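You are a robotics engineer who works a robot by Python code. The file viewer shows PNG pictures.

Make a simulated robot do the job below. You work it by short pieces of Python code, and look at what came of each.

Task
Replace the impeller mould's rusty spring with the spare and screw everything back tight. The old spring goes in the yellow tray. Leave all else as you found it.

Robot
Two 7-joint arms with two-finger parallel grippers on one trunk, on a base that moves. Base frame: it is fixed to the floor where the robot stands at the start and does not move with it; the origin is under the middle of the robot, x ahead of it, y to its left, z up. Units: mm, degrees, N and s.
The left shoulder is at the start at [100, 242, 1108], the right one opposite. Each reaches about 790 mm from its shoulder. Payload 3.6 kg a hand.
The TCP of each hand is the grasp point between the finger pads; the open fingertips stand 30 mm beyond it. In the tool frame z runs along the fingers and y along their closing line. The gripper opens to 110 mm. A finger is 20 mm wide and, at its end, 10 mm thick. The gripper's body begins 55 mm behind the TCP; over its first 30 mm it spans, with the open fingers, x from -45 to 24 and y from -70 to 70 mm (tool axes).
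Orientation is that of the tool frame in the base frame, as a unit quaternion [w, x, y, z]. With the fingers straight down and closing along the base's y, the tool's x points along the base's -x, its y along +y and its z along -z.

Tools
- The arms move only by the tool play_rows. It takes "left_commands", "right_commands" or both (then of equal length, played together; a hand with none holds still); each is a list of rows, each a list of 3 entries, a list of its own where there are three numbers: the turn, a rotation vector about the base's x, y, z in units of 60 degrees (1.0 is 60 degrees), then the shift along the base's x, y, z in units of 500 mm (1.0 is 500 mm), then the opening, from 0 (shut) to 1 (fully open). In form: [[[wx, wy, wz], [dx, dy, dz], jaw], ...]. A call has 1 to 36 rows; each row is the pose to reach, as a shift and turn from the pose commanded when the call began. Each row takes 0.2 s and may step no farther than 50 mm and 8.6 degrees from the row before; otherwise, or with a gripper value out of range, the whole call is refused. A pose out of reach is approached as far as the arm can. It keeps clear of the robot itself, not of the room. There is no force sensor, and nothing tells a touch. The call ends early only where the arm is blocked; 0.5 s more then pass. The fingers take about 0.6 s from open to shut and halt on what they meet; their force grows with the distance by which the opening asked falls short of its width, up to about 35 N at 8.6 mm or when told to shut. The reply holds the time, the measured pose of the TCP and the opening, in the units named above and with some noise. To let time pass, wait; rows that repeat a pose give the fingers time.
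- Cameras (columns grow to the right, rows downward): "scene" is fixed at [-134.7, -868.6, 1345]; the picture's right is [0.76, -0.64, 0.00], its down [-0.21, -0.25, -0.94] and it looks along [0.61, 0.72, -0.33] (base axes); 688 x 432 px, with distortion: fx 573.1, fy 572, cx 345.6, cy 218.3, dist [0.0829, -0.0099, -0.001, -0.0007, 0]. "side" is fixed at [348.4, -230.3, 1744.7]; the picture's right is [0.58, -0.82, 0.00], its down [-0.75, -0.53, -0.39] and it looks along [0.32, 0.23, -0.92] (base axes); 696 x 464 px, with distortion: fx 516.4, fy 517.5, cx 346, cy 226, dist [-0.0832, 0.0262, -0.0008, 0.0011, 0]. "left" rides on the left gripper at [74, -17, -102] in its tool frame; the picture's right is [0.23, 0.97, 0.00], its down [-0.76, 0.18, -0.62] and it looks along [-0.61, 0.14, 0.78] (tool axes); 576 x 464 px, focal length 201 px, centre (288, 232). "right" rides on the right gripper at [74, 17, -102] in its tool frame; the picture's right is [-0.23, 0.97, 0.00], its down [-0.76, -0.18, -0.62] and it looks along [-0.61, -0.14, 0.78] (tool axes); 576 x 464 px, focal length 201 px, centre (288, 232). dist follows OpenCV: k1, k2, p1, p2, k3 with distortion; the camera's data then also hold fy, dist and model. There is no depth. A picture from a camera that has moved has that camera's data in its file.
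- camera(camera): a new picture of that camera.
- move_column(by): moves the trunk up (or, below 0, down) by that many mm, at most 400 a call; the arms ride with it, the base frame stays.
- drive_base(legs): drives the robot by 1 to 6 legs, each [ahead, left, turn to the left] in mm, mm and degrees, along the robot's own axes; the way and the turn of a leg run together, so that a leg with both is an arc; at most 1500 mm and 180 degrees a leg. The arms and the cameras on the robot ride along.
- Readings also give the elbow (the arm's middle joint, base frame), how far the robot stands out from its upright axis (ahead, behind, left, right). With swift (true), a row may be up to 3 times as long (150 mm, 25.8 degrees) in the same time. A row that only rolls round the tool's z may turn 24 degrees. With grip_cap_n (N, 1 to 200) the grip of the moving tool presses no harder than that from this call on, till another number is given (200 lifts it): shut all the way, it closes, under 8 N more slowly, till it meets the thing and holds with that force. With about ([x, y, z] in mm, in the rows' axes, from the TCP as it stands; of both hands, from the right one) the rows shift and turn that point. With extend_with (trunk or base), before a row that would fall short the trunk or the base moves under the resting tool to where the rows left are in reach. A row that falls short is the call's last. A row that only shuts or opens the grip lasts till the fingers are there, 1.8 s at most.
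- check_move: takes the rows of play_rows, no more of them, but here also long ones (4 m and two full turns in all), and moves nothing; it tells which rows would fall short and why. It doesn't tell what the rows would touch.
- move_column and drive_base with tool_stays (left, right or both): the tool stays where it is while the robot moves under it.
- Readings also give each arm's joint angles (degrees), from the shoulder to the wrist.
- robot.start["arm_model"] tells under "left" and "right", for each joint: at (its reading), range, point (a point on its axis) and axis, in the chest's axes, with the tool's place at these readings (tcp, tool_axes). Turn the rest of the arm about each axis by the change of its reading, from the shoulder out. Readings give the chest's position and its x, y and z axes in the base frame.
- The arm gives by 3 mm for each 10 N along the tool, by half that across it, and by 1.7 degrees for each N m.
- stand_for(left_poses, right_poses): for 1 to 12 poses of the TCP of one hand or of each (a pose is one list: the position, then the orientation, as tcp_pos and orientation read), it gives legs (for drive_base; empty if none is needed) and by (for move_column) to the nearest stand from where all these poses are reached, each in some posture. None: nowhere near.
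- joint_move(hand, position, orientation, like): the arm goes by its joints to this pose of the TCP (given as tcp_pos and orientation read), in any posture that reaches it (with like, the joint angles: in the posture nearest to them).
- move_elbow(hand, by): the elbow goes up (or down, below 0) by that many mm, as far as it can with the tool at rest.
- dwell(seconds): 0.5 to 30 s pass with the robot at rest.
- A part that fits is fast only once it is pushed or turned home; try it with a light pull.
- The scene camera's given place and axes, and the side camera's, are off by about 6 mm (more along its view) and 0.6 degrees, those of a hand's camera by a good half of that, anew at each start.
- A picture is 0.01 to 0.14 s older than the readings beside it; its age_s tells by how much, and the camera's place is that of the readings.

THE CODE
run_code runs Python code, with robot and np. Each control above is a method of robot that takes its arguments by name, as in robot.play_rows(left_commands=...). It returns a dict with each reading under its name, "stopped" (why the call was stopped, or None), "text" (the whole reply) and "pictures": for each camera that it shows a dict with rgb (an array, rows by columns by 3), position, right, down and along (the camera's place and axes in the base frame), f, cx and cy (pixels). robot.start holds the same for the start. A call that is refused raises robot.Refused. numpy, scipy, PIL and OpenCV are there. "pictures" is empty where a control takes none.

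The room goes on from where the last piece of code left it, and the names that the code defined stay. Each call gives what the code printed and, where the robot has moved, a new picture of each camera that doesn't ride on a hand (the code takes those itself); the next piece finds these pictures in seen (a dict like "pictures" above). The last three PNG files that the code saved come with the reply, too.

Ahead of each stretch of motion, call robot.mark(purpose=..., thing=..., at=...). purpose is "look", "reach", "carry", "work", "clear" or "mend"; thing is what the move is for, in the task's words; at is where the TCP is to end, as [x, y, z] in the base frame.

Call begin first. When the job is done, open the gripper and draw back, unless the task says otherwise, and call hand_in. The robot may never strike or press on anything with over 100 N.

Request:
begin()

```text
The code runs in /workdir/runs/start0.
time: 0.0
left_tcp_pos: [405.0, 83.9, 1116.4]
left_orientation: [0.0, 0.0, 1.0, 0.0]
left_width: 110.1
left_joint angles: [143.4, 27.8, -98.3, 109.1, 162.1, -108.7, 113.4]
left_elbow: [323.3, 362.2, 1292.6]
right_tcp_pos: [345.7, -224.3, 1070.6]
right_orientation: [0.0, 0.0, 1.0, 0.0]
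right_width: 110.2
right_joint angles: [120.5, 58.0, -74.0, 133.9, -109.6, 132.5, -147.5]
right_elbow: [278.4, -491.3, 1174.4]
trunk travel left (down, up): [-225.0, 538.0]
robot x, y, heading: [1.3, -0.7, 0.1]
stands out: [460.0, 270.0, 423.0, 559.0]
chest position: [79.3, 0.2, 1111.9]
chest axes: [[0.9747, 0.0, -0.2233], [0.0, 1.0, 0.0001], [0.2233, -0.0001, 0.9747]]
at 0 s; pictures: scene, side
```

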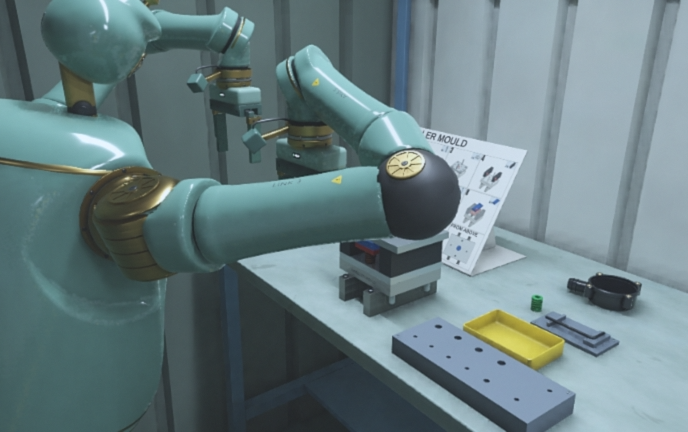

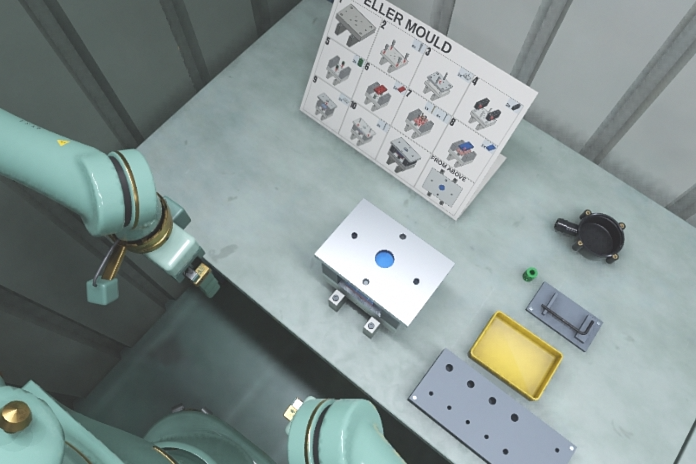

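```python
from PIL import Image
import cv2, os
print(robot.start.keys())
print({k:v for k,v in robot.start.items() if k not in ('pictures',)})
P=robot.start['pictures']
for k in P: print(k,{a:b for a,b in P[k].items() if a!='rgb'})
def save(name,rgb,box=None,s=1):
    im=Image.fromarray(np.asarray(rgb).astype(np.uint8))
    if box: im=im.crop(box)
    if s!=1: im=im.resize((int(im.width*s),int(im.height*s)),Image.LANCZOS)
    im.save(name)
save('a.png',P['side']['rgb'],(290,0,550,230),5)
l=robot.camera(camera='left'); r=robot.camera(camera='right')
save('l.png',l['pictures']['left']['rgb'],None,2)
save('r.png',r['pictures']['right']['rgb'],None,2)
```

```text
dict_keys(['stopped', 'text', 'time', 'left_tcp_pos', 'left_orientation', 'left_width', 'left_joint angles', 'left_elbow', 'right_tcp_pos', 'right_orientation', 'right_width', 'right_joint angles', 'right_elbow', 'trunk travel left (down, up)', 'robot x, y, heading', 'stands out', 'chest position', 'chest axes', 'pictures', 'arm_model'])
{'stopped': None, 'text': 'time: 0.0\nleft_tcp_pos: [405.0, 83.9, 1116.4]\nleft_orientation: [0.0, 0.0, 1.0, 0.0]\nleft_width: 110.1\nleft_joint angles: [143.4, 27.8, -98.3, 109.1, 162.1, -108.7, 113.4]\nleft_elbow: [323.3, 362.2, 1292.6]\nright_tcp_pos: [345.7, -224.3, 1070.6]\nright_orientation: [0.0, 0.0, 1.0, 0.0]\nright_width: 110.2\nright_joint angles: [120.5, 58.0, -74.0, 133.9, -109.6, 132.5, -147.5]\nright_elbow: [278.4, -491.3, 1174.4]\ntrunk travel left (down, up): [-225.0, 538.0]\nrobot x, y, heading: [1.3, -0.7, 0.1]\nstands out: [460.0, 270.0, 423.0, 559.0]\nchest position: [79.3, 0.2, 1111.9]\nchest axes: [[0.9747, 0.0, -0.2233], [0.0, 1.0, 0.0001], [0.2233, -0.0001, 0.9747]]', 'time': 0.0, 'left_tcp_pos': [405.0, 83.9, 1116.4], 'left_orientation': [0.0, 0.0, 1.0, 0.0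], 'left_width': 110.1, 'left_joint angles': [143.4, 27.8, -98.3, 109.1, 162.1, -108.7, 113.4], 'left_elbow': [323.3, 362.2, 1292.6], 'right_tcp_pos': [345.7, -224.3, 1070.6], 'right_orientation': [0.0, 0.0, 1.0, 0.0], 'right_width': 110.2, 'right_joint angles': [120.5, 58.0, -74.0, 133.9, -109.6, 132.5, -147.5], 'right_elbow': [278.4, -491.3, 1174.4], 'trunk travel left (down, up)': [-225.0, 538.0], 'robot x, y, heading': [1.3, -0.7, 0.1], 'stands out': [460.0, 270.0, 423.0, 559.0], 'chest position': [79.3, 0.2, 1111.9], 'chest axes': [[0.9747, 0.0, -0.2233], [0.0, 1.0, 0.0001], [0.2233, -0.0001, 0.9747]], 'arm_model': {'left': {'at': [143.4, 27.78, -98.32, 109.1, 162.13, -108.74, 113.42], 'range': [[-66.0, 170.0], [-23.0, 147.0], [-147.0, 147.0], [2.0, 144.0], [-164.0, 164.0], [-164.0, 164.0], [-172.0, 172.0]], 'point': [[19.3, 173.8, 0.1], [19.3, 241.8, 0.1], [68.7, 285.4, 66.6], [195.2, 361.7, 230.1], [231.6, 275.9, 255.7], [270.2, 84.0, 262.8], [282.5, 84.0, 209.2]], 'axis': [[0.0, -1.0, 0.0001], [-0.8031, 0.0001, 0.5958], [-0.5271, -0.4661, -0.7105], [0.7545, 0.1279, -0.6437], [-0.1969, 0.9797, -0.0361], [-0.8867, 0.3437, 0.3094], [-0.2239, 0.0004, 0.9746]], 'slides': [False, False, False, False, False, False, False], 'tcp': [312.7, 84.0, 77.6], 'tool_axes': [[-0.9746, -0.0008, -0.2239], [-0.0007, 1.0, -0.0005], [0.2239, -0.0004, -0.9746]]}, 'right': {'at': [120.54, 57.96, -73.96, 133.87, -109.58, 132.5, -147.52], 'range': [[-66.0, 170.0], [-23.0, 147.0], [-147.0, 147.0], [2.0, 144.0], [-164.0, 164.0], [-164.0, 164.0], [-172.0, 172.0]], 'point': [[19.3, -173.6, 0.2], [19.3, -241.6, 0.2], [62.1, -321.0, 25.4], [178.2, -491.2, 103.4], [207.2, -410.7, 148.4], [224.4, -223.7, 203.8], [236.7, -223.7, 150.2]], 'axis': [[0.0, -1.0, 0.0001], [0.5087, -0.0001, -0.861], [0.4567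, -0.8477, 0.2699], [-0.6905, -0.1465, 0.7084], [0.0878, 0.955, 0.2831], [-0.3414, 0.7305, -0.5915], [0.2235, -0.0001, -0.9747]], 'slides': [False, False, False, False, False, False, False], 'tcp': [266.9, -223.7, 18.6], 'tool_axes': [[-0.9747, 0.0, -0.2235], [0.0, 1.0, 0.0], [0.2235, -0.0001, -0.9747]]}}}
scene {'position': array([-134.7, -868.6, 1345. ]), 'right': array([ 0.7644, -0.6447,  0.    ]), 'down': array([-0.2145, -0.2544, -0.943 ]), 'along': array([ 0.608 ,  0.7209, -0.3328]), 'f': 573.1, 'cx': 345.6, 'cy': 218.3, 'fy': 572.0, 'dist': array([ 0.0829, -0.0099, -0.001 , -0.0007,  0.    ]), 'model': 'radial', 'age_s': 0.082}
right {'position': array([ 271.5, -205.9, 1172.9]), 'right': array([ 2.275e-01,  9.737e-01, -1.000e-04]), 'down': array([ 0.7614, -0.1779,  0.6235]), 'along': array([ 0.6071, -0.1419, -0.7818]), 'f': 200.9, 'cx': 288.0, 'cy': 232.0, 'age_s': 0.046}
left {'position': array([ 329.3,   68.7, 1218.7]), 'right': array([-2.263e-01,  9.741e-01, -2.000e-04]), 'down': array([0.7626, 0.1772, 0.6221]), 'along': array([ 0.606 ,  0.1406, -0.783 ]), 'f': 200.9, 'cx': 288.0, 'cy': 232.0, 'age_s': 0.047}
side {'position': array([ 348.4, -230.3, 1744.7]), 'right': array([ 0.5774, -0.8165,  0.    ]), 'down': array([-0.7502, -0.5305, -0.3948]), 'along': array([ 0.3224,  0.2279, -0.9188]), 'f': 516.4, 'cx': 346.0, 'cy': 226.0, 'fy': 517.5, 'dist': array([-0.0832,  0.0262, -0.0008,  0.0011,  0.    ]), 'model': 'radial', 'age_s': 0.094}
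at 0 s; pictures: a.png, l.png, r.png
```

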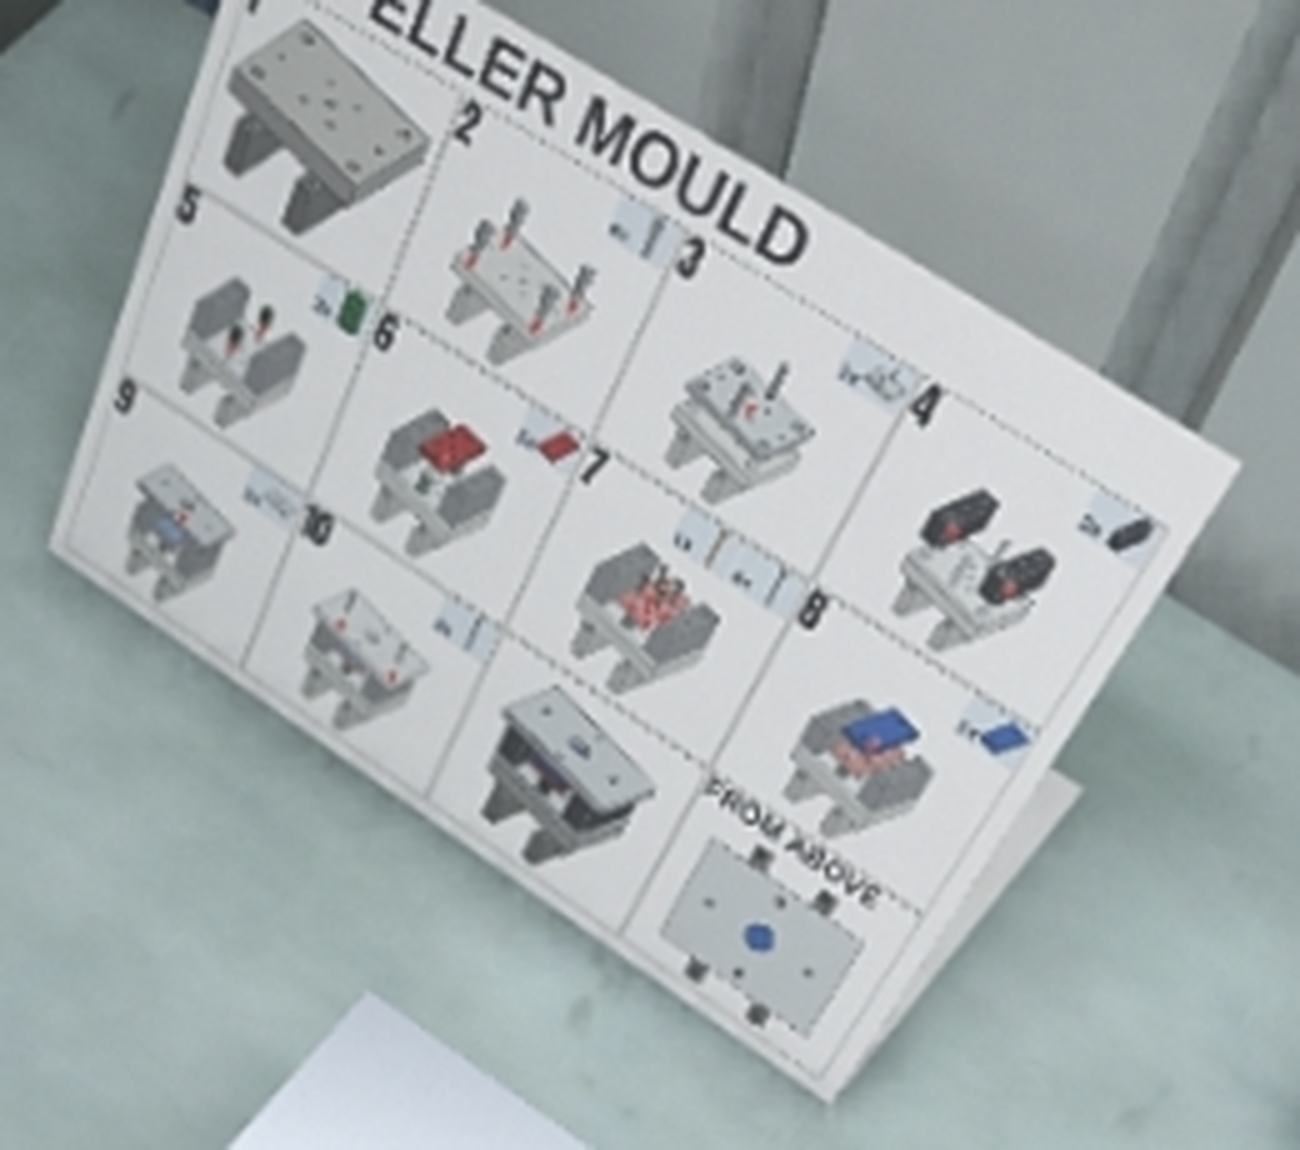

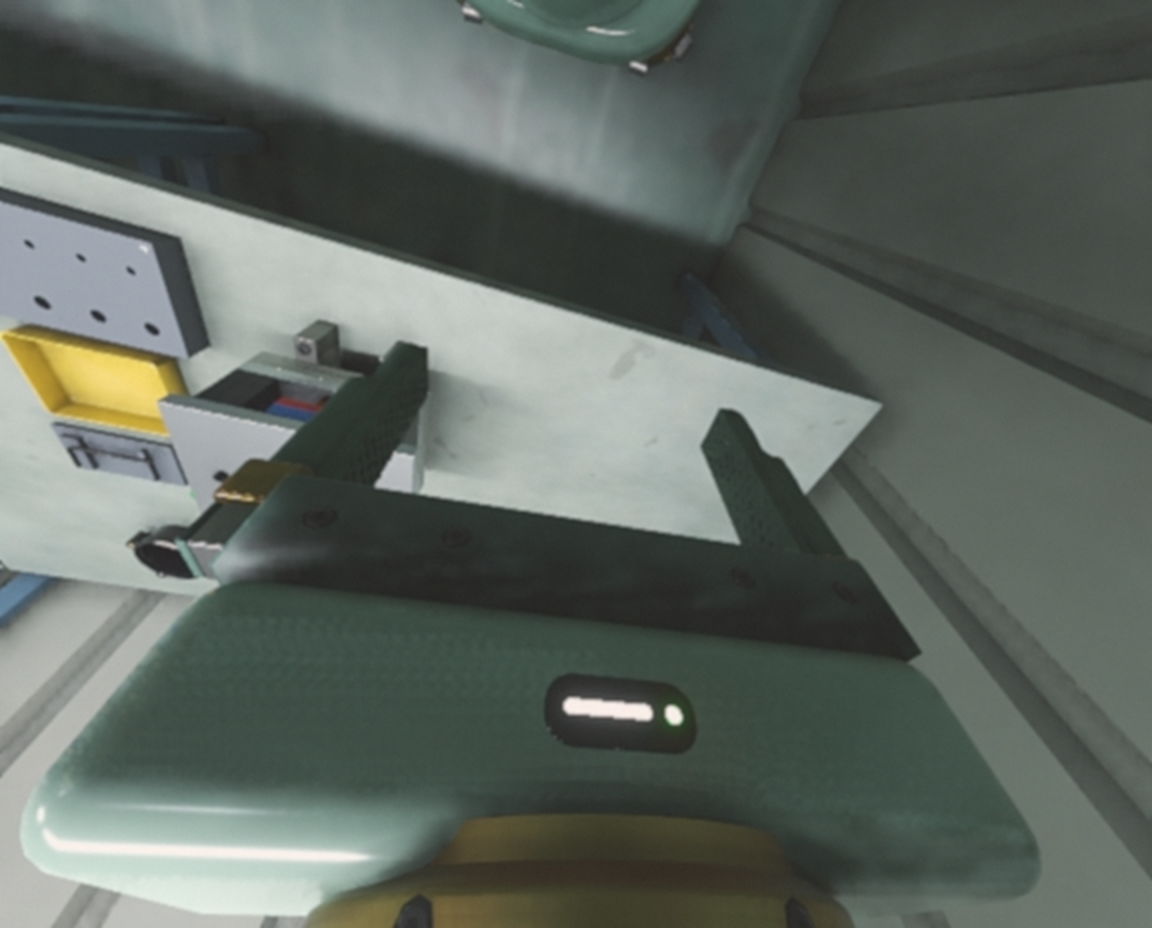

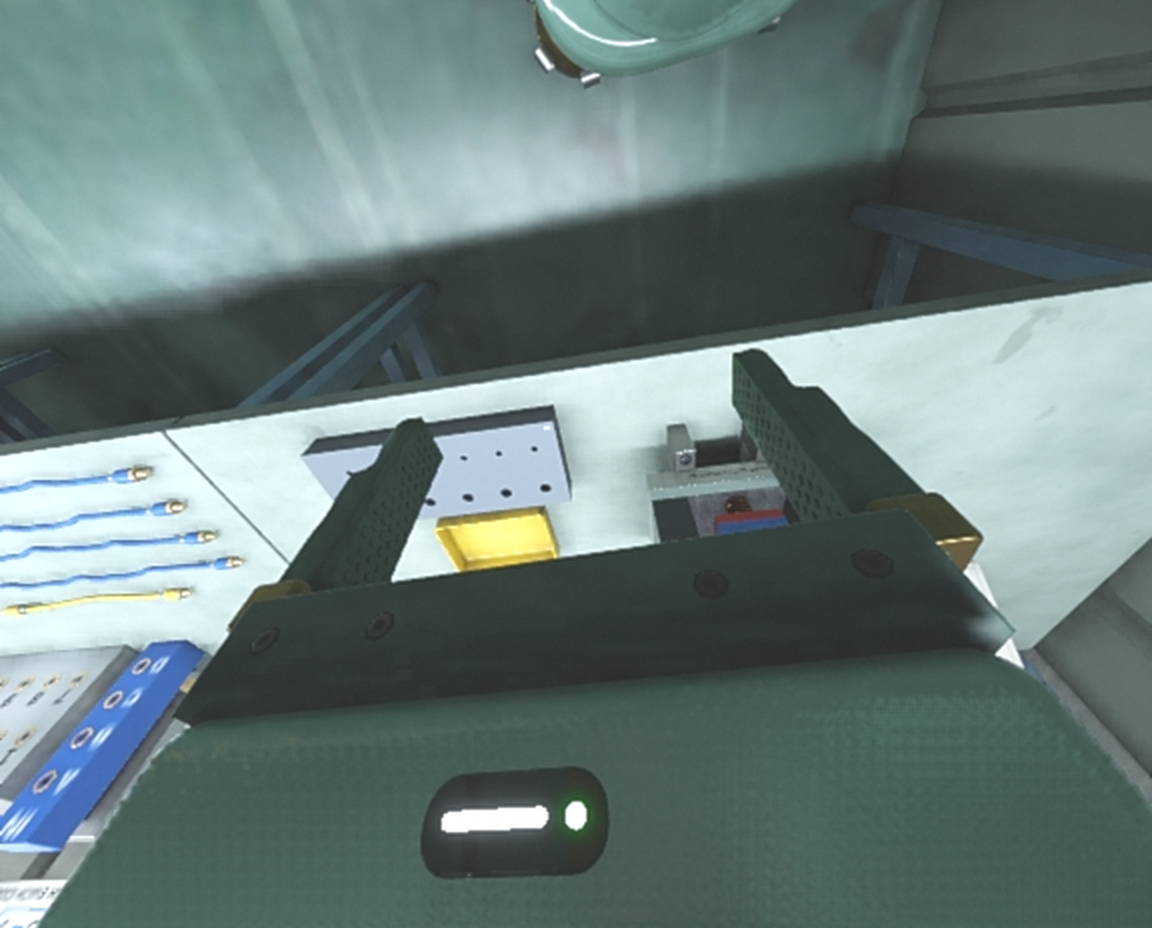

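```python
def avg(cam,n=8):
    ims=[];p=None
    for i in range(n):
        p=robot.camera(camera=cam)['pictures'][cam]
        ims.append(np.asarray(p['rgb']).astype(float))
    p=dict(p); p['rgb']=np.mean(ims,0).round().astype(np.uint8)
    return p
S0=avg('side',12); C0=avg('scene',12)
save('a.png',S0['rgb'],(295,180,475,350),7)
save('b.png',S0['rgb'],(400,190,660,464),4.5)
save('c.png',C0['rgb'],(320,120,660,432),4)
print(robot.camera(camera='side')['time'])
```

```text
Traceback (most recent call last):
  File "code2", line 13, in <module>
    print(robot.camera(camera='side')['time'])
          ~~~~~~~~~~~~~~~~~~~~~~~~~~~^^^^^^^^
KeyError: 'time'
at 0 s; pictures: a.png, b.png, c.png
```

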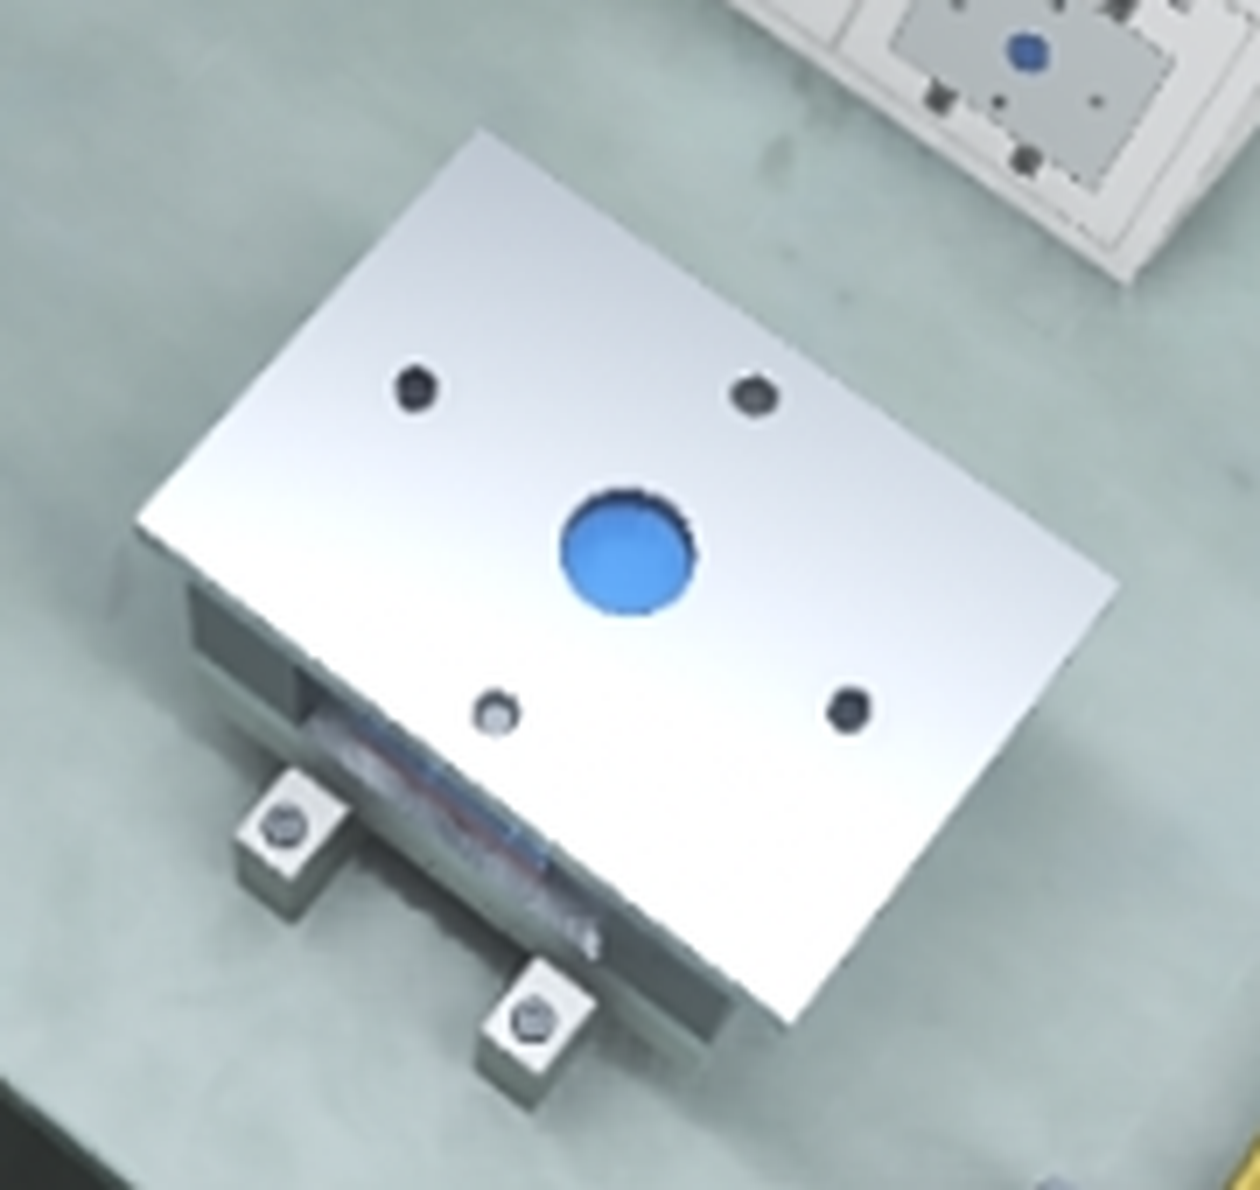

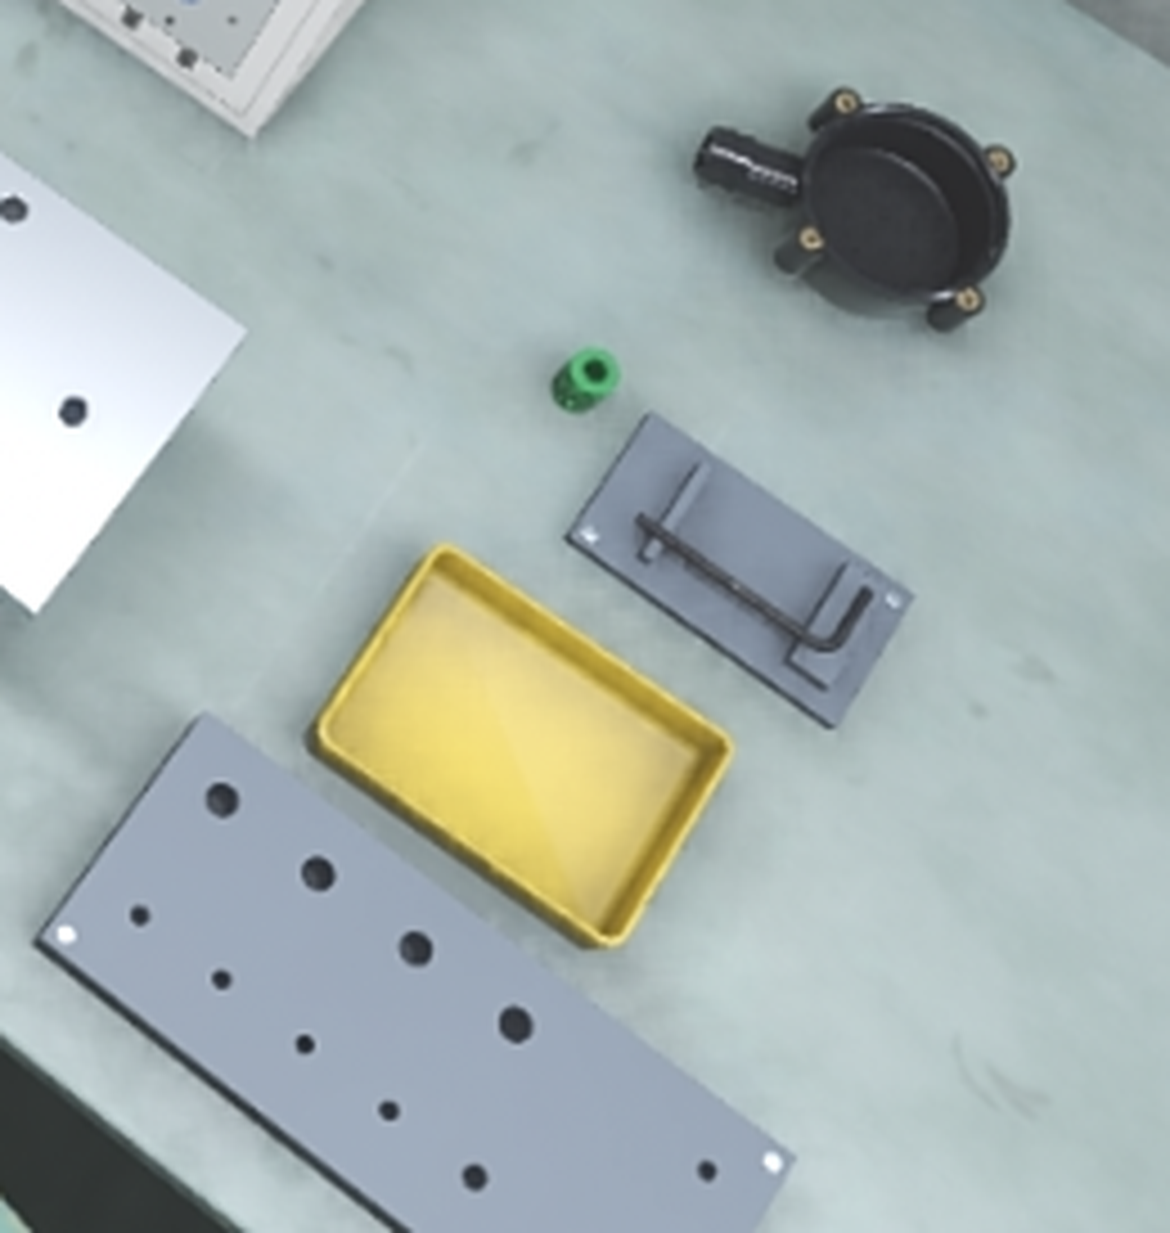

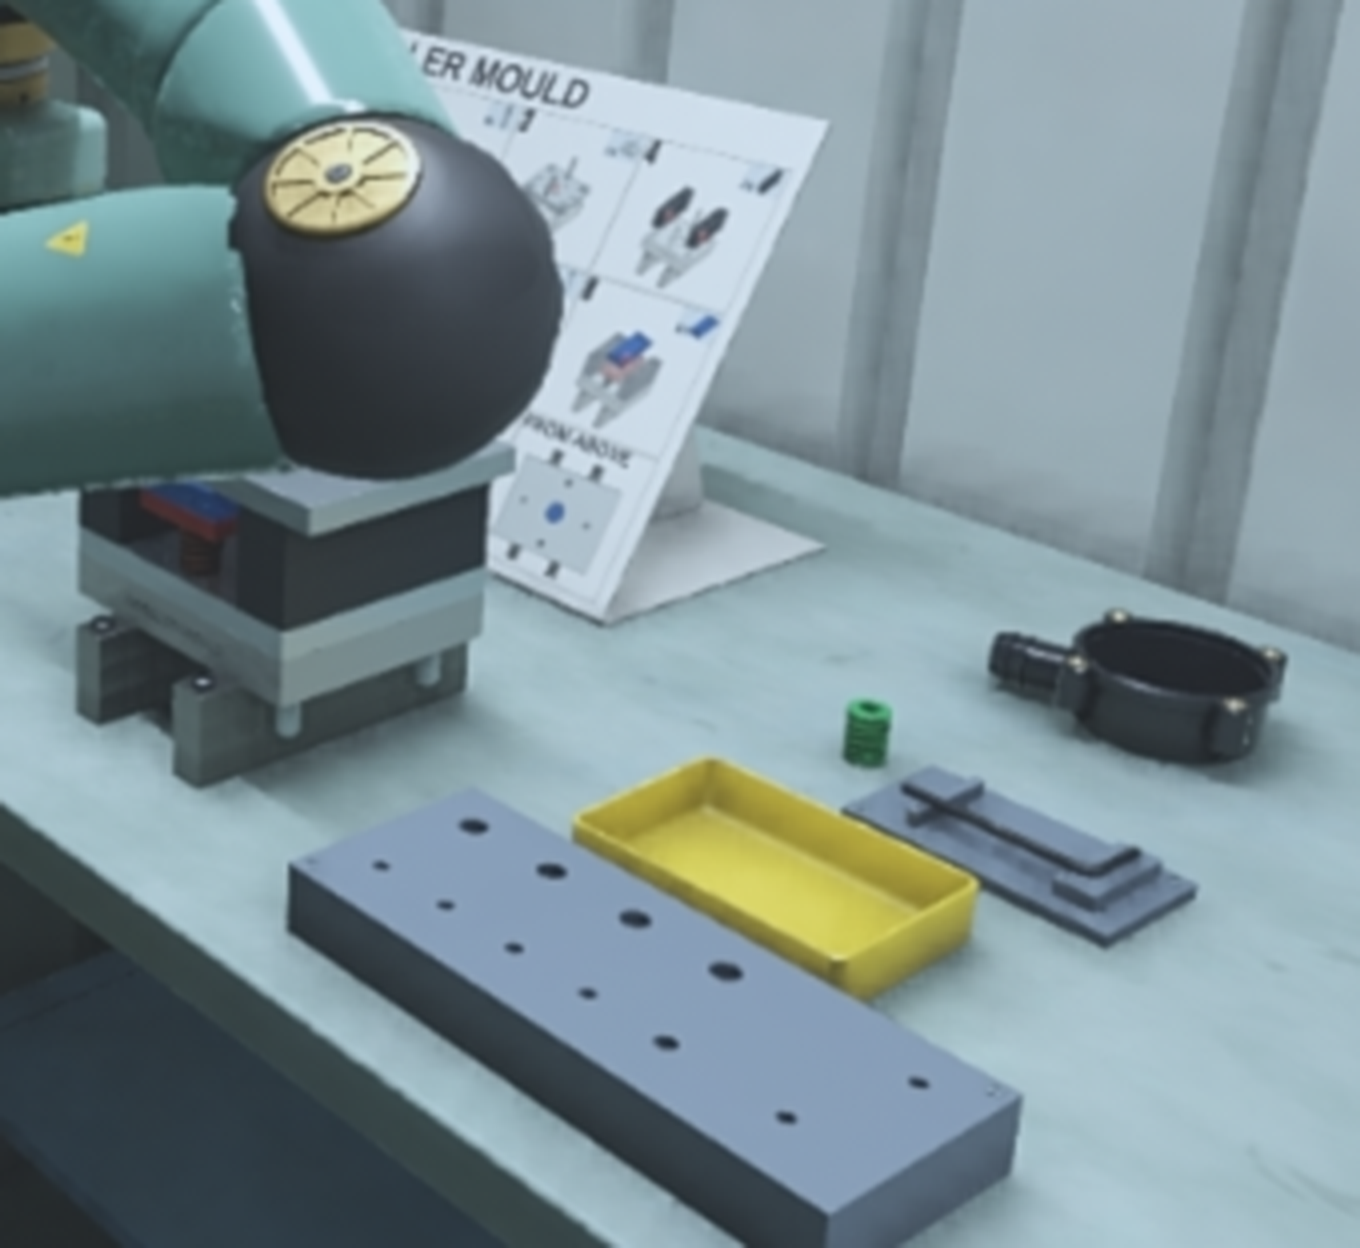

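```python
from scipy.spatial.transform import Rotation as Rot
from scipy.optimize import least_squares
def Kd(p):
    K=np.array([[p['f'],0,p['cx']],[0,p.get('fy',p['f']),p['cy']],[0,0,1.]])
    d=np.array(p.get('dist',np.zeros(5)),float)
    return K,d
def Rc(p): return np.array([p['right'],p['down'],p['along']],float)
def ray(p,uv):
    K,d=Kd(p)
    x=cv2.undistortPointsIter(np.array([[uv]],float),K,d,None,None,(3,50,1e-10))[0,0]
    v=Rc(p).T@np.array([x[0],x[1],1.]); return np.array(p['position'],float),v/np.linalg.norm(v)
def proj(p,X):
    K,d=Kd(p); X=np.atleast_2d(np.array(X,float))
    Y=(X-p['position'])@Rc(p).T
    return cv2.projectPoints(Y,np.zeros(3),np.zeros(3),K,d)[0][:,0]
def atz(p,uv,z):
    o,v=ray(p,uv); return o+v*(z-o[2])/v[2]
def tri(*obs):
    A=np.zeros((3,3));b=np.zeros(3);rs=[]
    for p,uv in obs:
        o,v=ray(p,uv);M=np.eye(3)-np.outer(v,v);A+=M;b+=M@o;rs.append((o,M))
    X=np.linalg.solve(A,b)
    return X,[round(float(np.linalg.norm(M@(X-o))),1) for o,M in rs]
np.set_printoptions(precision=2,suppress=True,linewidth=160)
A=lambda x,y:(295+x/7-.5,180+y/7-.5)
B=lambda x,y:(400+x/4.5-.5,190+y/4.5-.5)
C=lambda x,y:(320+x/4-.5,120+y/4-.5)
pts={'big1':(B(222,800),C(474,826)),'big2':(B(318,873),C(552,871)),'big3':(B(416,948),C(635,918)),'big4':(B(516,1025),C(726,971)),
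's1':(B(140,915),C(381,865)),'s2':(B(221,979),C(446,905)),'s3':(B(305,1044),C(514,948)),'s4':(B(389,1110),C(588,993)),'m':(B(474,1177),C(666,1043)),'scr':(B(707,1170),C(918,1082)),
'spring':(B(596,370),C(869,706)),'keytip':(B(640,518),C(905,788)),'keyend':(B(868,590),C(1138,852)),'foot1':(A(284,825),C(102,623)),'foot2':(A(533,1019),C(204,683)),
'topcorner':(A(790,1025),C(309,505)),'topc2':(A(1120,584),C(513,450)),'sheet':(B(252,137),C(604,624)),'brass1':(B(846,102),C(1118,617)),'brass2':(B(1000,160),C(1272,656)),'brass3':(B(967,299),C(1235,706)),'brass4':(B(811,238),C(1078,665)),
'tray1':(B(443,547),C(711,760)),'tray2':(B(733,747),C(978,884)),'tray3':(B(612,945),C(838,967)),'tray4':(B(318,732),C(575,826))}
for k,(a,b) in pts.items(): print(k,*tri((S0,a),(C0,b)))
# rectify sheet
src=np.float32([[290+50/5,547/5],[290+831/5,1103/5],[290+1241/5,463/5],[290+263/5,-110/5]])
W,H=1500,1100
M=cv2.getPerspectiveTransform(src,np.float32([[0,H],[W,H],[W,0],[0,0]]))
im=cv2.warpPerspective(S0['rgb'],M,(W,H),flags=cv2.INTER_CUBIC)
im=cv2.addWeighted(im,1.8,cv2.GaussianBlur(im,(0,0),6),-0.8,0)
save('a.png',im)
```

```text
big1 [ 552.23 -302.56  838.42] [0.5, 0.5]
big2 [ 549.93 -346.95  837.85] [0.5, 0.5]
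big3 [ 547.1  -391.39  838.24] [0.5, 0.5]
big4 [ 544.3  -436.31  837.91] [0.5, 0.5]
s1 [ 497.88 -299.22  838.57] [0.6, 0.6]
s2 [ 495.81 -336.69  838.18] [0.3, 0.3]
s3 [ 493.61 -374.36  837.88] [0.6, 0.6]
s4 [ 491.41 -411.99  837.93] [0.4, 0.4]
m [ 489.01 -449.56  837.37] [0.4, 0.4]
scr [ 539.58 -519.93  837.34] [0.5, 0.5]
spring [ 792.66 -341.19  832.79] [0.6, 0.6]
keytip [ 751.02 -387.07  822.91] [0.7, 0.7]
keyend [ 778.87 -479.67  822.02] [0.2, 0.2]
foot1 [535.97 -72.97 857.17] [0.9, 0.9]
foot2 [ 531.93 -152.21  855.63] [0.6, 0.6]
topcorner [ 541.35 -208.22  961.51] [0.5, 0.5]
topc2 [ 671.88 -214.8   957.72] [1.1, 1.1]
sheet [ 813.99 -168.26  807.06] [0.1, 0.1]
brass1 [ 960.98 -374.56  842.07] [0.8, 0.8]
brass2 [ 976.36 -442.89  840.98] [0.5, 0.5]
brass3 [ 908.3  -456.93  841.21] [0.2, 0.2]
brass4 [ 894.29 -389.24  841.23] [0.7, 0.7]
tray1 [ 690.43 -324.9   831.94] [0.5, 0.5]
tray2 [ 685.8  -458.91  832.21] [0.4, 0.4]
tray3 [ 592.65 -454.73  829.03] [0.7, 0.7]
tray4 [ 598.25 -320.77  829.55] [0.5, 0.5]
at 0 s; pictures: a.png
```

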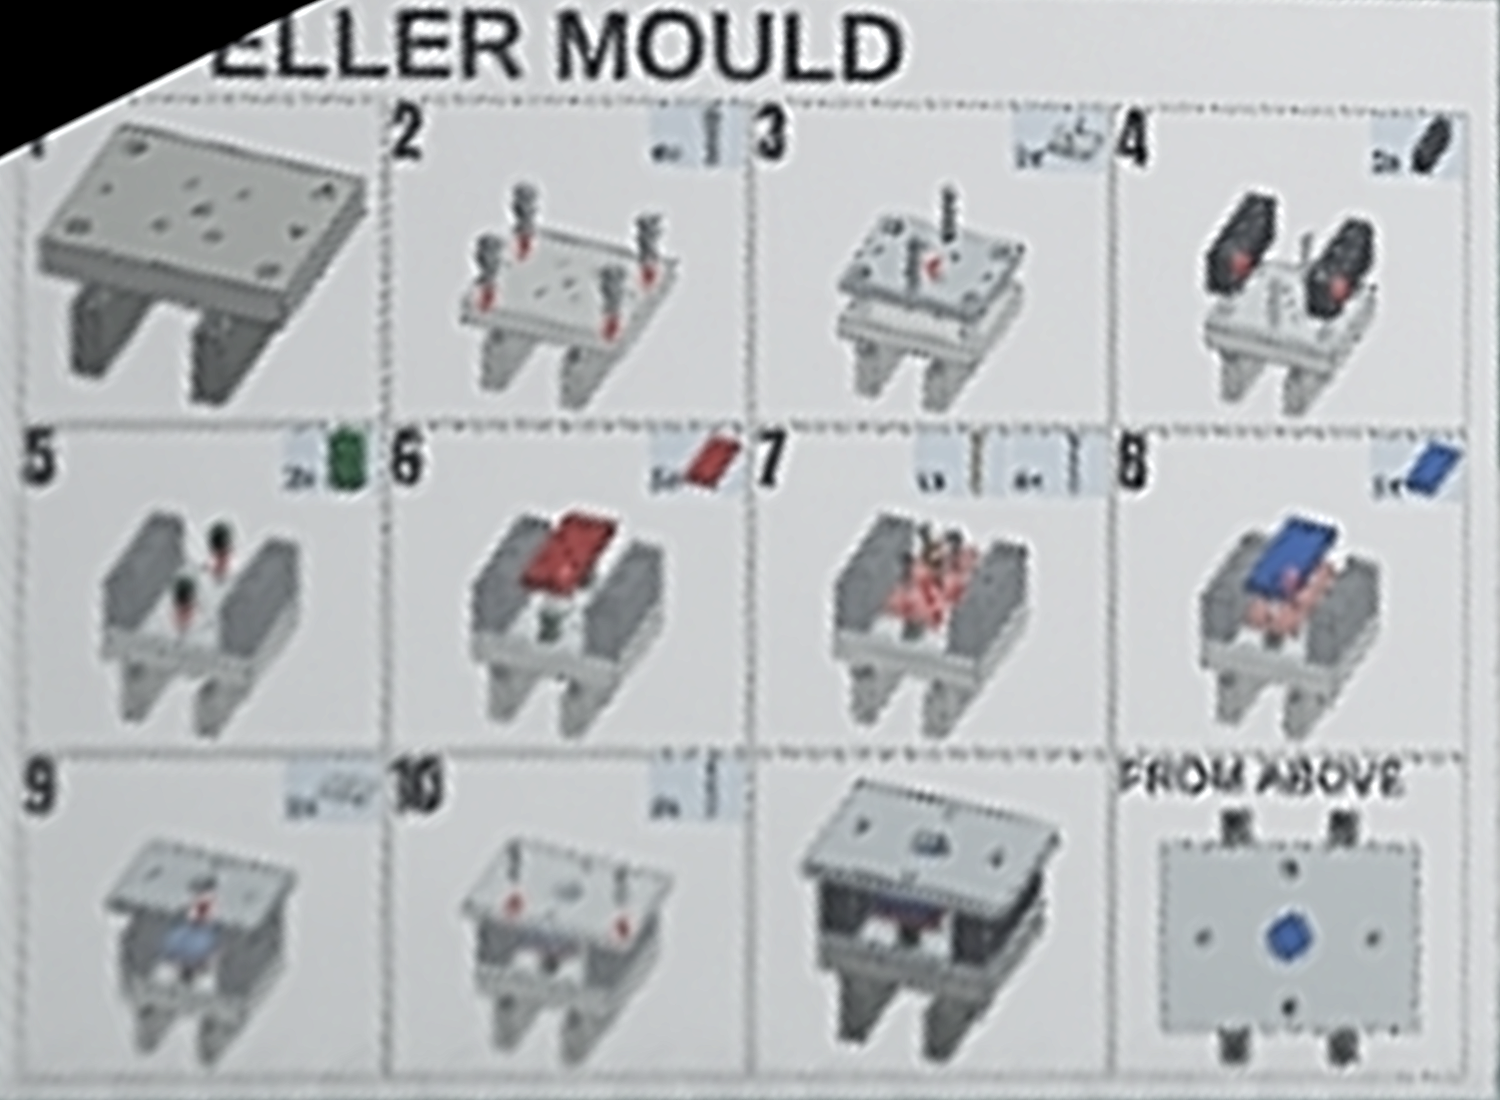

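```python
r=robot.camera(camera='right'); print(r.keys(), r['text'])
for c in ('left','right'):
  for i in range(4):
    p=robot.camera(camera=c)['pictures'][c]; print(c,p['position'],p['along']*100,p['age_s'])
zt=960
for k,uv in {'c1':A(481,127),'c2':A(1120,584),'c3':A(790,1025),'c4':A(135,518),'scrL':A(416,388),'scrR':A(849,710),'rodB':A(755,396),'rodF':A(496,712),'hL':A(560,552),'hR':A(697,552),'hT':A(628,487),'hB':A(628,617),'sl':A(393,388),'sr':A(439,388)}.items(): print(k,atz(S0,uv,zt))
L0=avg('left',6);R0=avg('right',6)
save('a.png',R0['rgb'],(310,195,410,285),12)
save('b.png',L0['rgb'],(10,150,230,270),6)
save('c.png',C0['rgb'],(330,225,460,325),10)
```

```text
dict_keys(['stopped', 'text', 'taken', 'pictures']) taken
left [ 329.3   68.7 1218.7] [ 60.6   14.06 -78.3 ] 0.047
left [ 329.3   68.7 1218.7] [ 60.6   14.06 -78.3 ] 0.047
left [ 329.3   68.7 1218.7] [ 60.6   14.06 -78.3 ] 0.047
left [ 329.3   68.7 1218.7] [ 60.6   14.06 -78.3 ] 0.047
right [ 271.5 -205.9 1172.9] [ 60.71 -14.19 -78.18] 0.046
right [ 271.5 -205.9 1172.9] [ 60.71 -14.19 -78.18] 0.046
right [ 271.5 -205.9 1172.9] [ 60.71 -14.19 -78.18] 0.046
right [ 271.5 -205.9 1172.9] [ 60.71 -14.19 -78.18] 0.046
c1 [683.18 -29.35 960.  ]
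c2 [ 671.84 -215.61  960.  ]
c3 [ 542.13 -208.53  960.  ]
c4 [554.18 -21.   960.  ]
scrL [618.26 -55.48 960.  ]
scrR [ 610.37 -180.58  960.  ]
rodB [ 662.48 -121.56  960.  ]
rodF [ 563.91 -115.49  960.  ]
hL [ 604.01 -105.86  960.  ]
hR [ 622.22 -131.64  960.  ]
hT [ 626.34 -109.81  960.  ]
hB [ 599.95 -127.37  960.  ]
sl [615.15 -51.08 960.  ]
sr [621.38 -59.89 960.  ]
at 0 s; pictures: a.png, b.png, c.png
```

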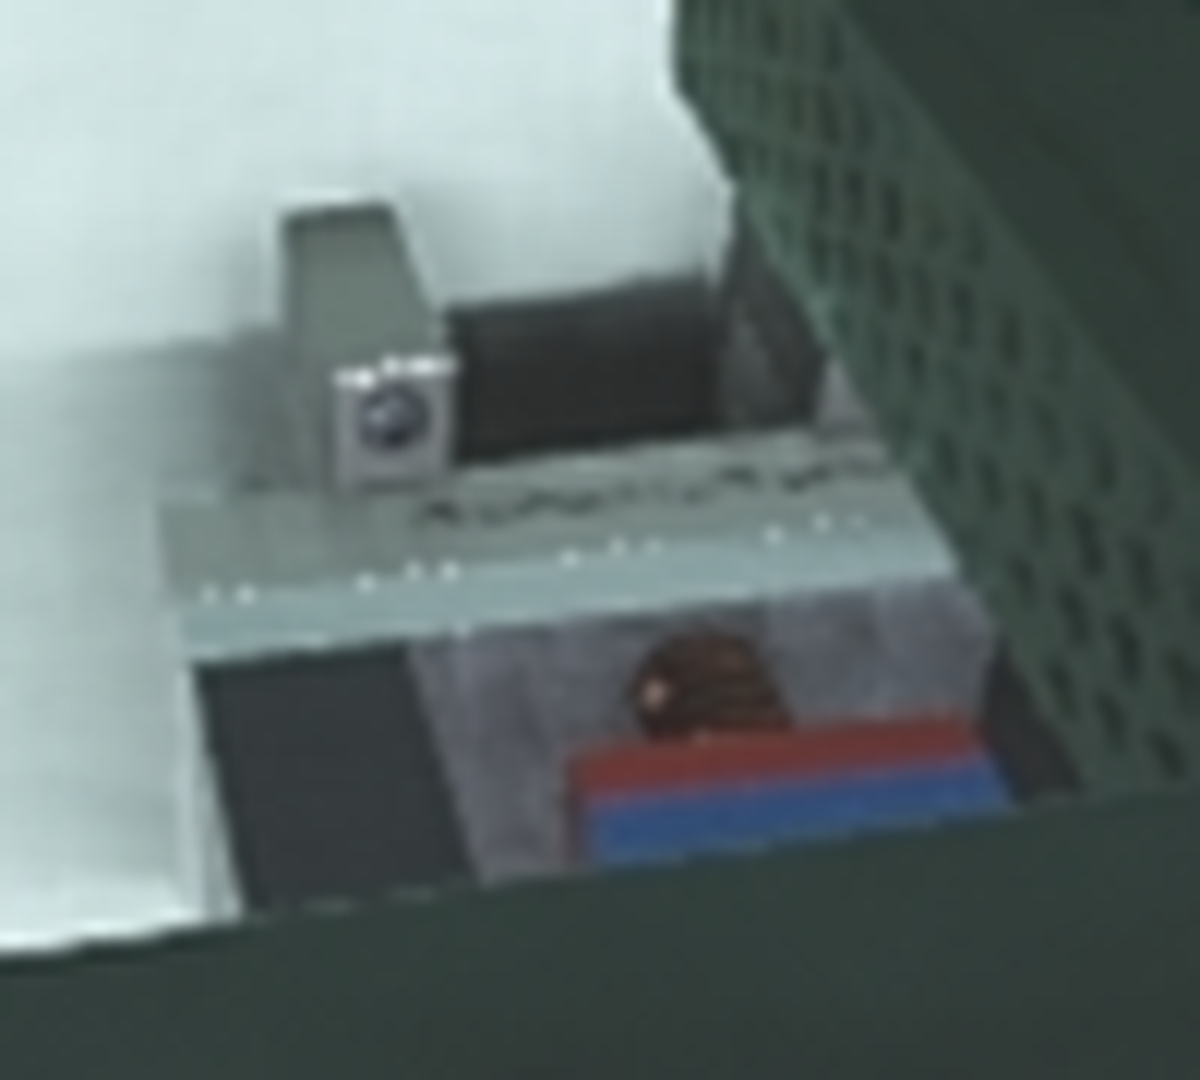

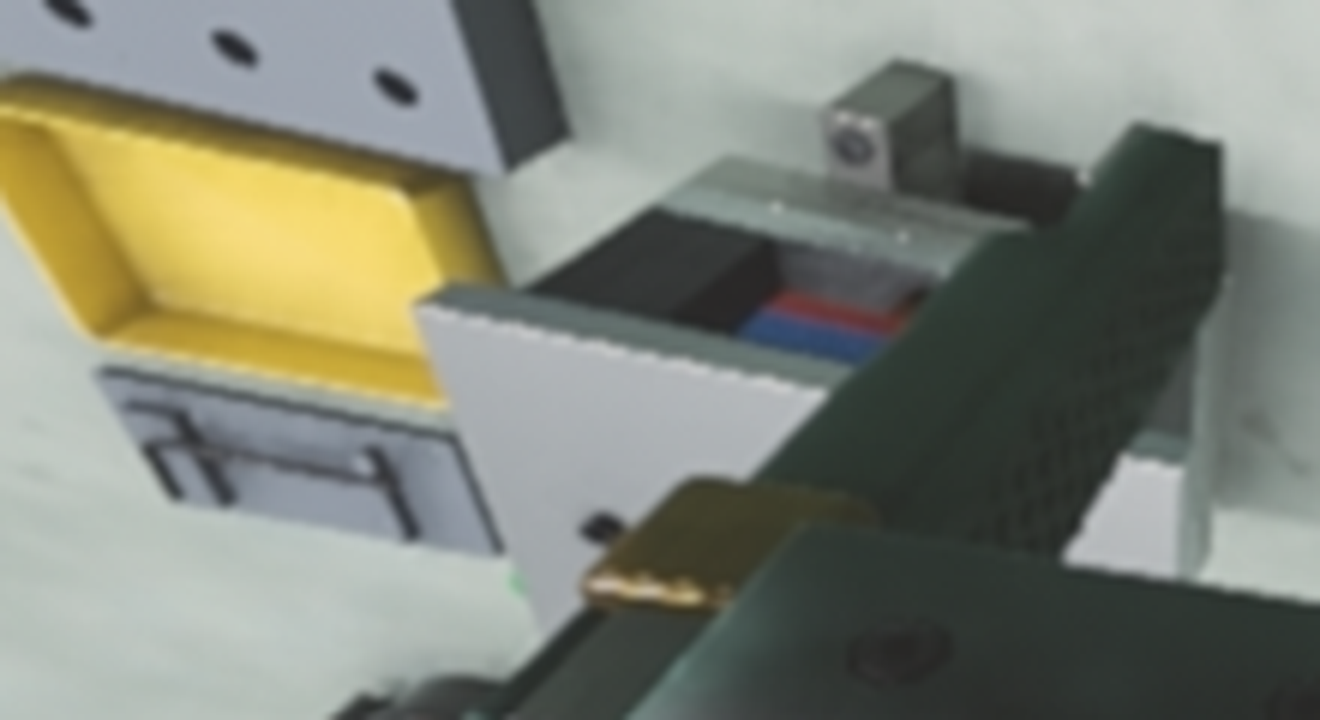

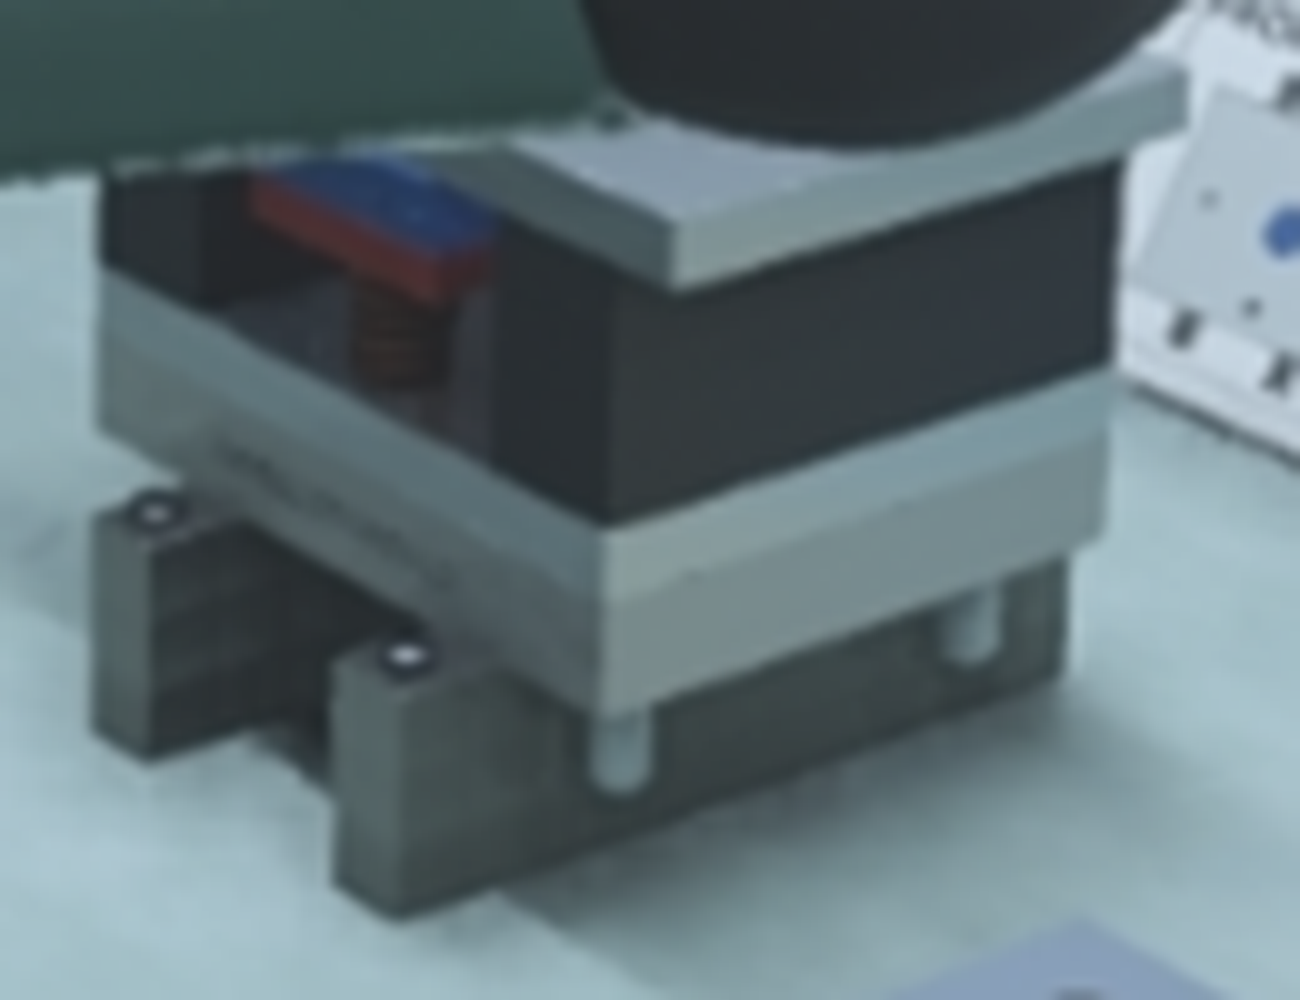

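```python
C10=lambda x,y:(330+x/10-.5,225+y/10-.5)
def zon(p,uv,xy):
    o,v=ray(p,uv); t=np.dot(np.array(xy)-o[:2],v[:2])/np.dot(v[:2],v[:2]); return o+t*v
cen=np.array([613.0,-118.5]); th=np.radians(-3.55)
ex=np.array([np.cos(th),np.sin(th)]);ey=np.array([-ex[1],ex[0]])
for n,uv,xy in [('top',C10(672,222),(542,-208.5)),('topb',C10(674,292),(542,-208.5))]+[(n,C10(*u),cen-65*ex-78*ey) for n,u in [('spb',(608,527)),('supb',(608,600)),('coreb',(605,712))]]+[('footb',C10(400,920),(522,-161)),('holdb',C(290,930),(474,-282)),('holdt',C(290,868),(474,-282)),('sprb',C(866,757),(792.7,-341.2))]:
    print(n,zon(C0,uv,xy))
for uv in [(190,245),(408,422),(300,5),(696,225),(600,168)]: print('table',atz(S0,uv,803))
for uv in [(83,215),(145,283),(0,225),(287,150),(575,140),(67,325),(100,322)]: print('tableR',atz(R0,uv,803))
print('left corner',atz(L0,(441,202),803))
# top-down map
xs=np.arange(1150,350,-1.);ys=np.arange(500,-900,-1.)
XX,YY=np.meshgrid(xs,ys,indexing='ij');Pw=np.c_[XX.ravel(),YY.ravel(),np.full(XX.size,803.)]
uv=proj(S0,Pw).reshape(*XX.shape,2).astype(np.float32)
m=cv2.remap(S0['rgb'],uv[...,0],uv[...,1],cv2.INTER_CUBIC)
for x in range(400,1150,100): cv2.line(m,(0,1150-x),(1400,1150-x),(255,0,0),1); cv2.putText(m,str(x),(0,1150-x),0,.5,(255,255,0))
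for y in range(-800,500,100): cv2.line(m,(500-y,0),(500-y,800),(255,0,0),1); cv2.putText(m,str(y),(500-y,15),0,.5,(255,255,0))
save('a.png',m)
def Rdown(yaw): return Rot.from_euler('z',yaw,degrees=True)*Rot.from_quat([0,1,0,0])
def q(R): x=R.as_quat(); return [float(x[3]),float(x[0]),float(x[1]),float(x[2])]
def pose(p,R): return [float(a) for a in p]+q(R)
rp=[pose([750,-420,845],Rdown(86)),pose([792,-341,845],Rdown(0)),pose([540,-520,870],Rdown(0)),pose([495,-300,960],Rdown(0)),pose([613,-118,1080],Rdown(0)),pose([565,-115,940],Rdown(0)),pose([575,-115,980],Rdown(86)),pose([580,80,835],Rdown(86))]
lp=[pose([618,-55,1010],Rdown(0)),pose([610,-180,1010],Rdown(0))]
print(robot.stand_for(right_poses=rp))
print(robot.stand_for(right_poses=rp,left_poses=lp))
print(robot.stand_for(right_poses=rp[:-1],left_poses=lp))
```

```text
top [ 541.15 -207.63  959.48]
topb [ 541.67 -208.16  946.05]
spb [ 542.97 -192.    893.77]
supb [ 543.22 -192.26  879.01]
coreb [ 543.23 -192.27  856.09]
footb [ 521.65 -160.67  806.96]
holdb [ 467.88 -275.78  807.97]
holdt [ 467.36 -275.26  837.74]
sprb [ 793.06 -341.83  805.17]
table [468.06 230.78 803.  ]
table [ 440.36 -296.25  803.  ]
table [1097.92  439.43  803.  ]
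table [1095.01 -582.15  803.  ]
table [1099.82 -360.38  803.  ]
tableR [ 409.15 -702.56  803.  ]
tableR [ 650.3 -728.1  803. ]
tableR [ 388.65 -911.07  803.  ]
tableR [ 376.87 -232.36  803.  ]
tableR [473.67 255.17 803.  ]
tableR [  803.63 -1177.7    803.  ]
tableR [  812.89 -1039.94   803.  ]
left corner [481.04 474.88 803.  ]
{'stopped': None, 'text': 'legs: [[150.0, 0.0, 0.0], [0.0, 0.0, 15.0]]\nby: -200.0', 'legs': [[150.0, 0.0, 0.0], [0.0, 0.0, 15.0]], 'by': -200.0, 'pictures': {}}
{'stopped': None, 'text': 'legs: [[300.0, 75.0, 0.0], [0.0, 0.0, -30.0]]\nby: 0.0', 'legs': [[300.0, 75.0, 0.0], [0.0, 0.0, -30.0]], 'by': 0.0, 'pictures': {}}
{'stopped': None, 'text': 'legs: [[150.0, -75.0, 0.0]]\nby: -100.0', 'legs': [[150.0, -75.0, 0.0]], 'by': -100.0, 'pictures': {}}
at 0 s; pictures: scene, side, a.png
```

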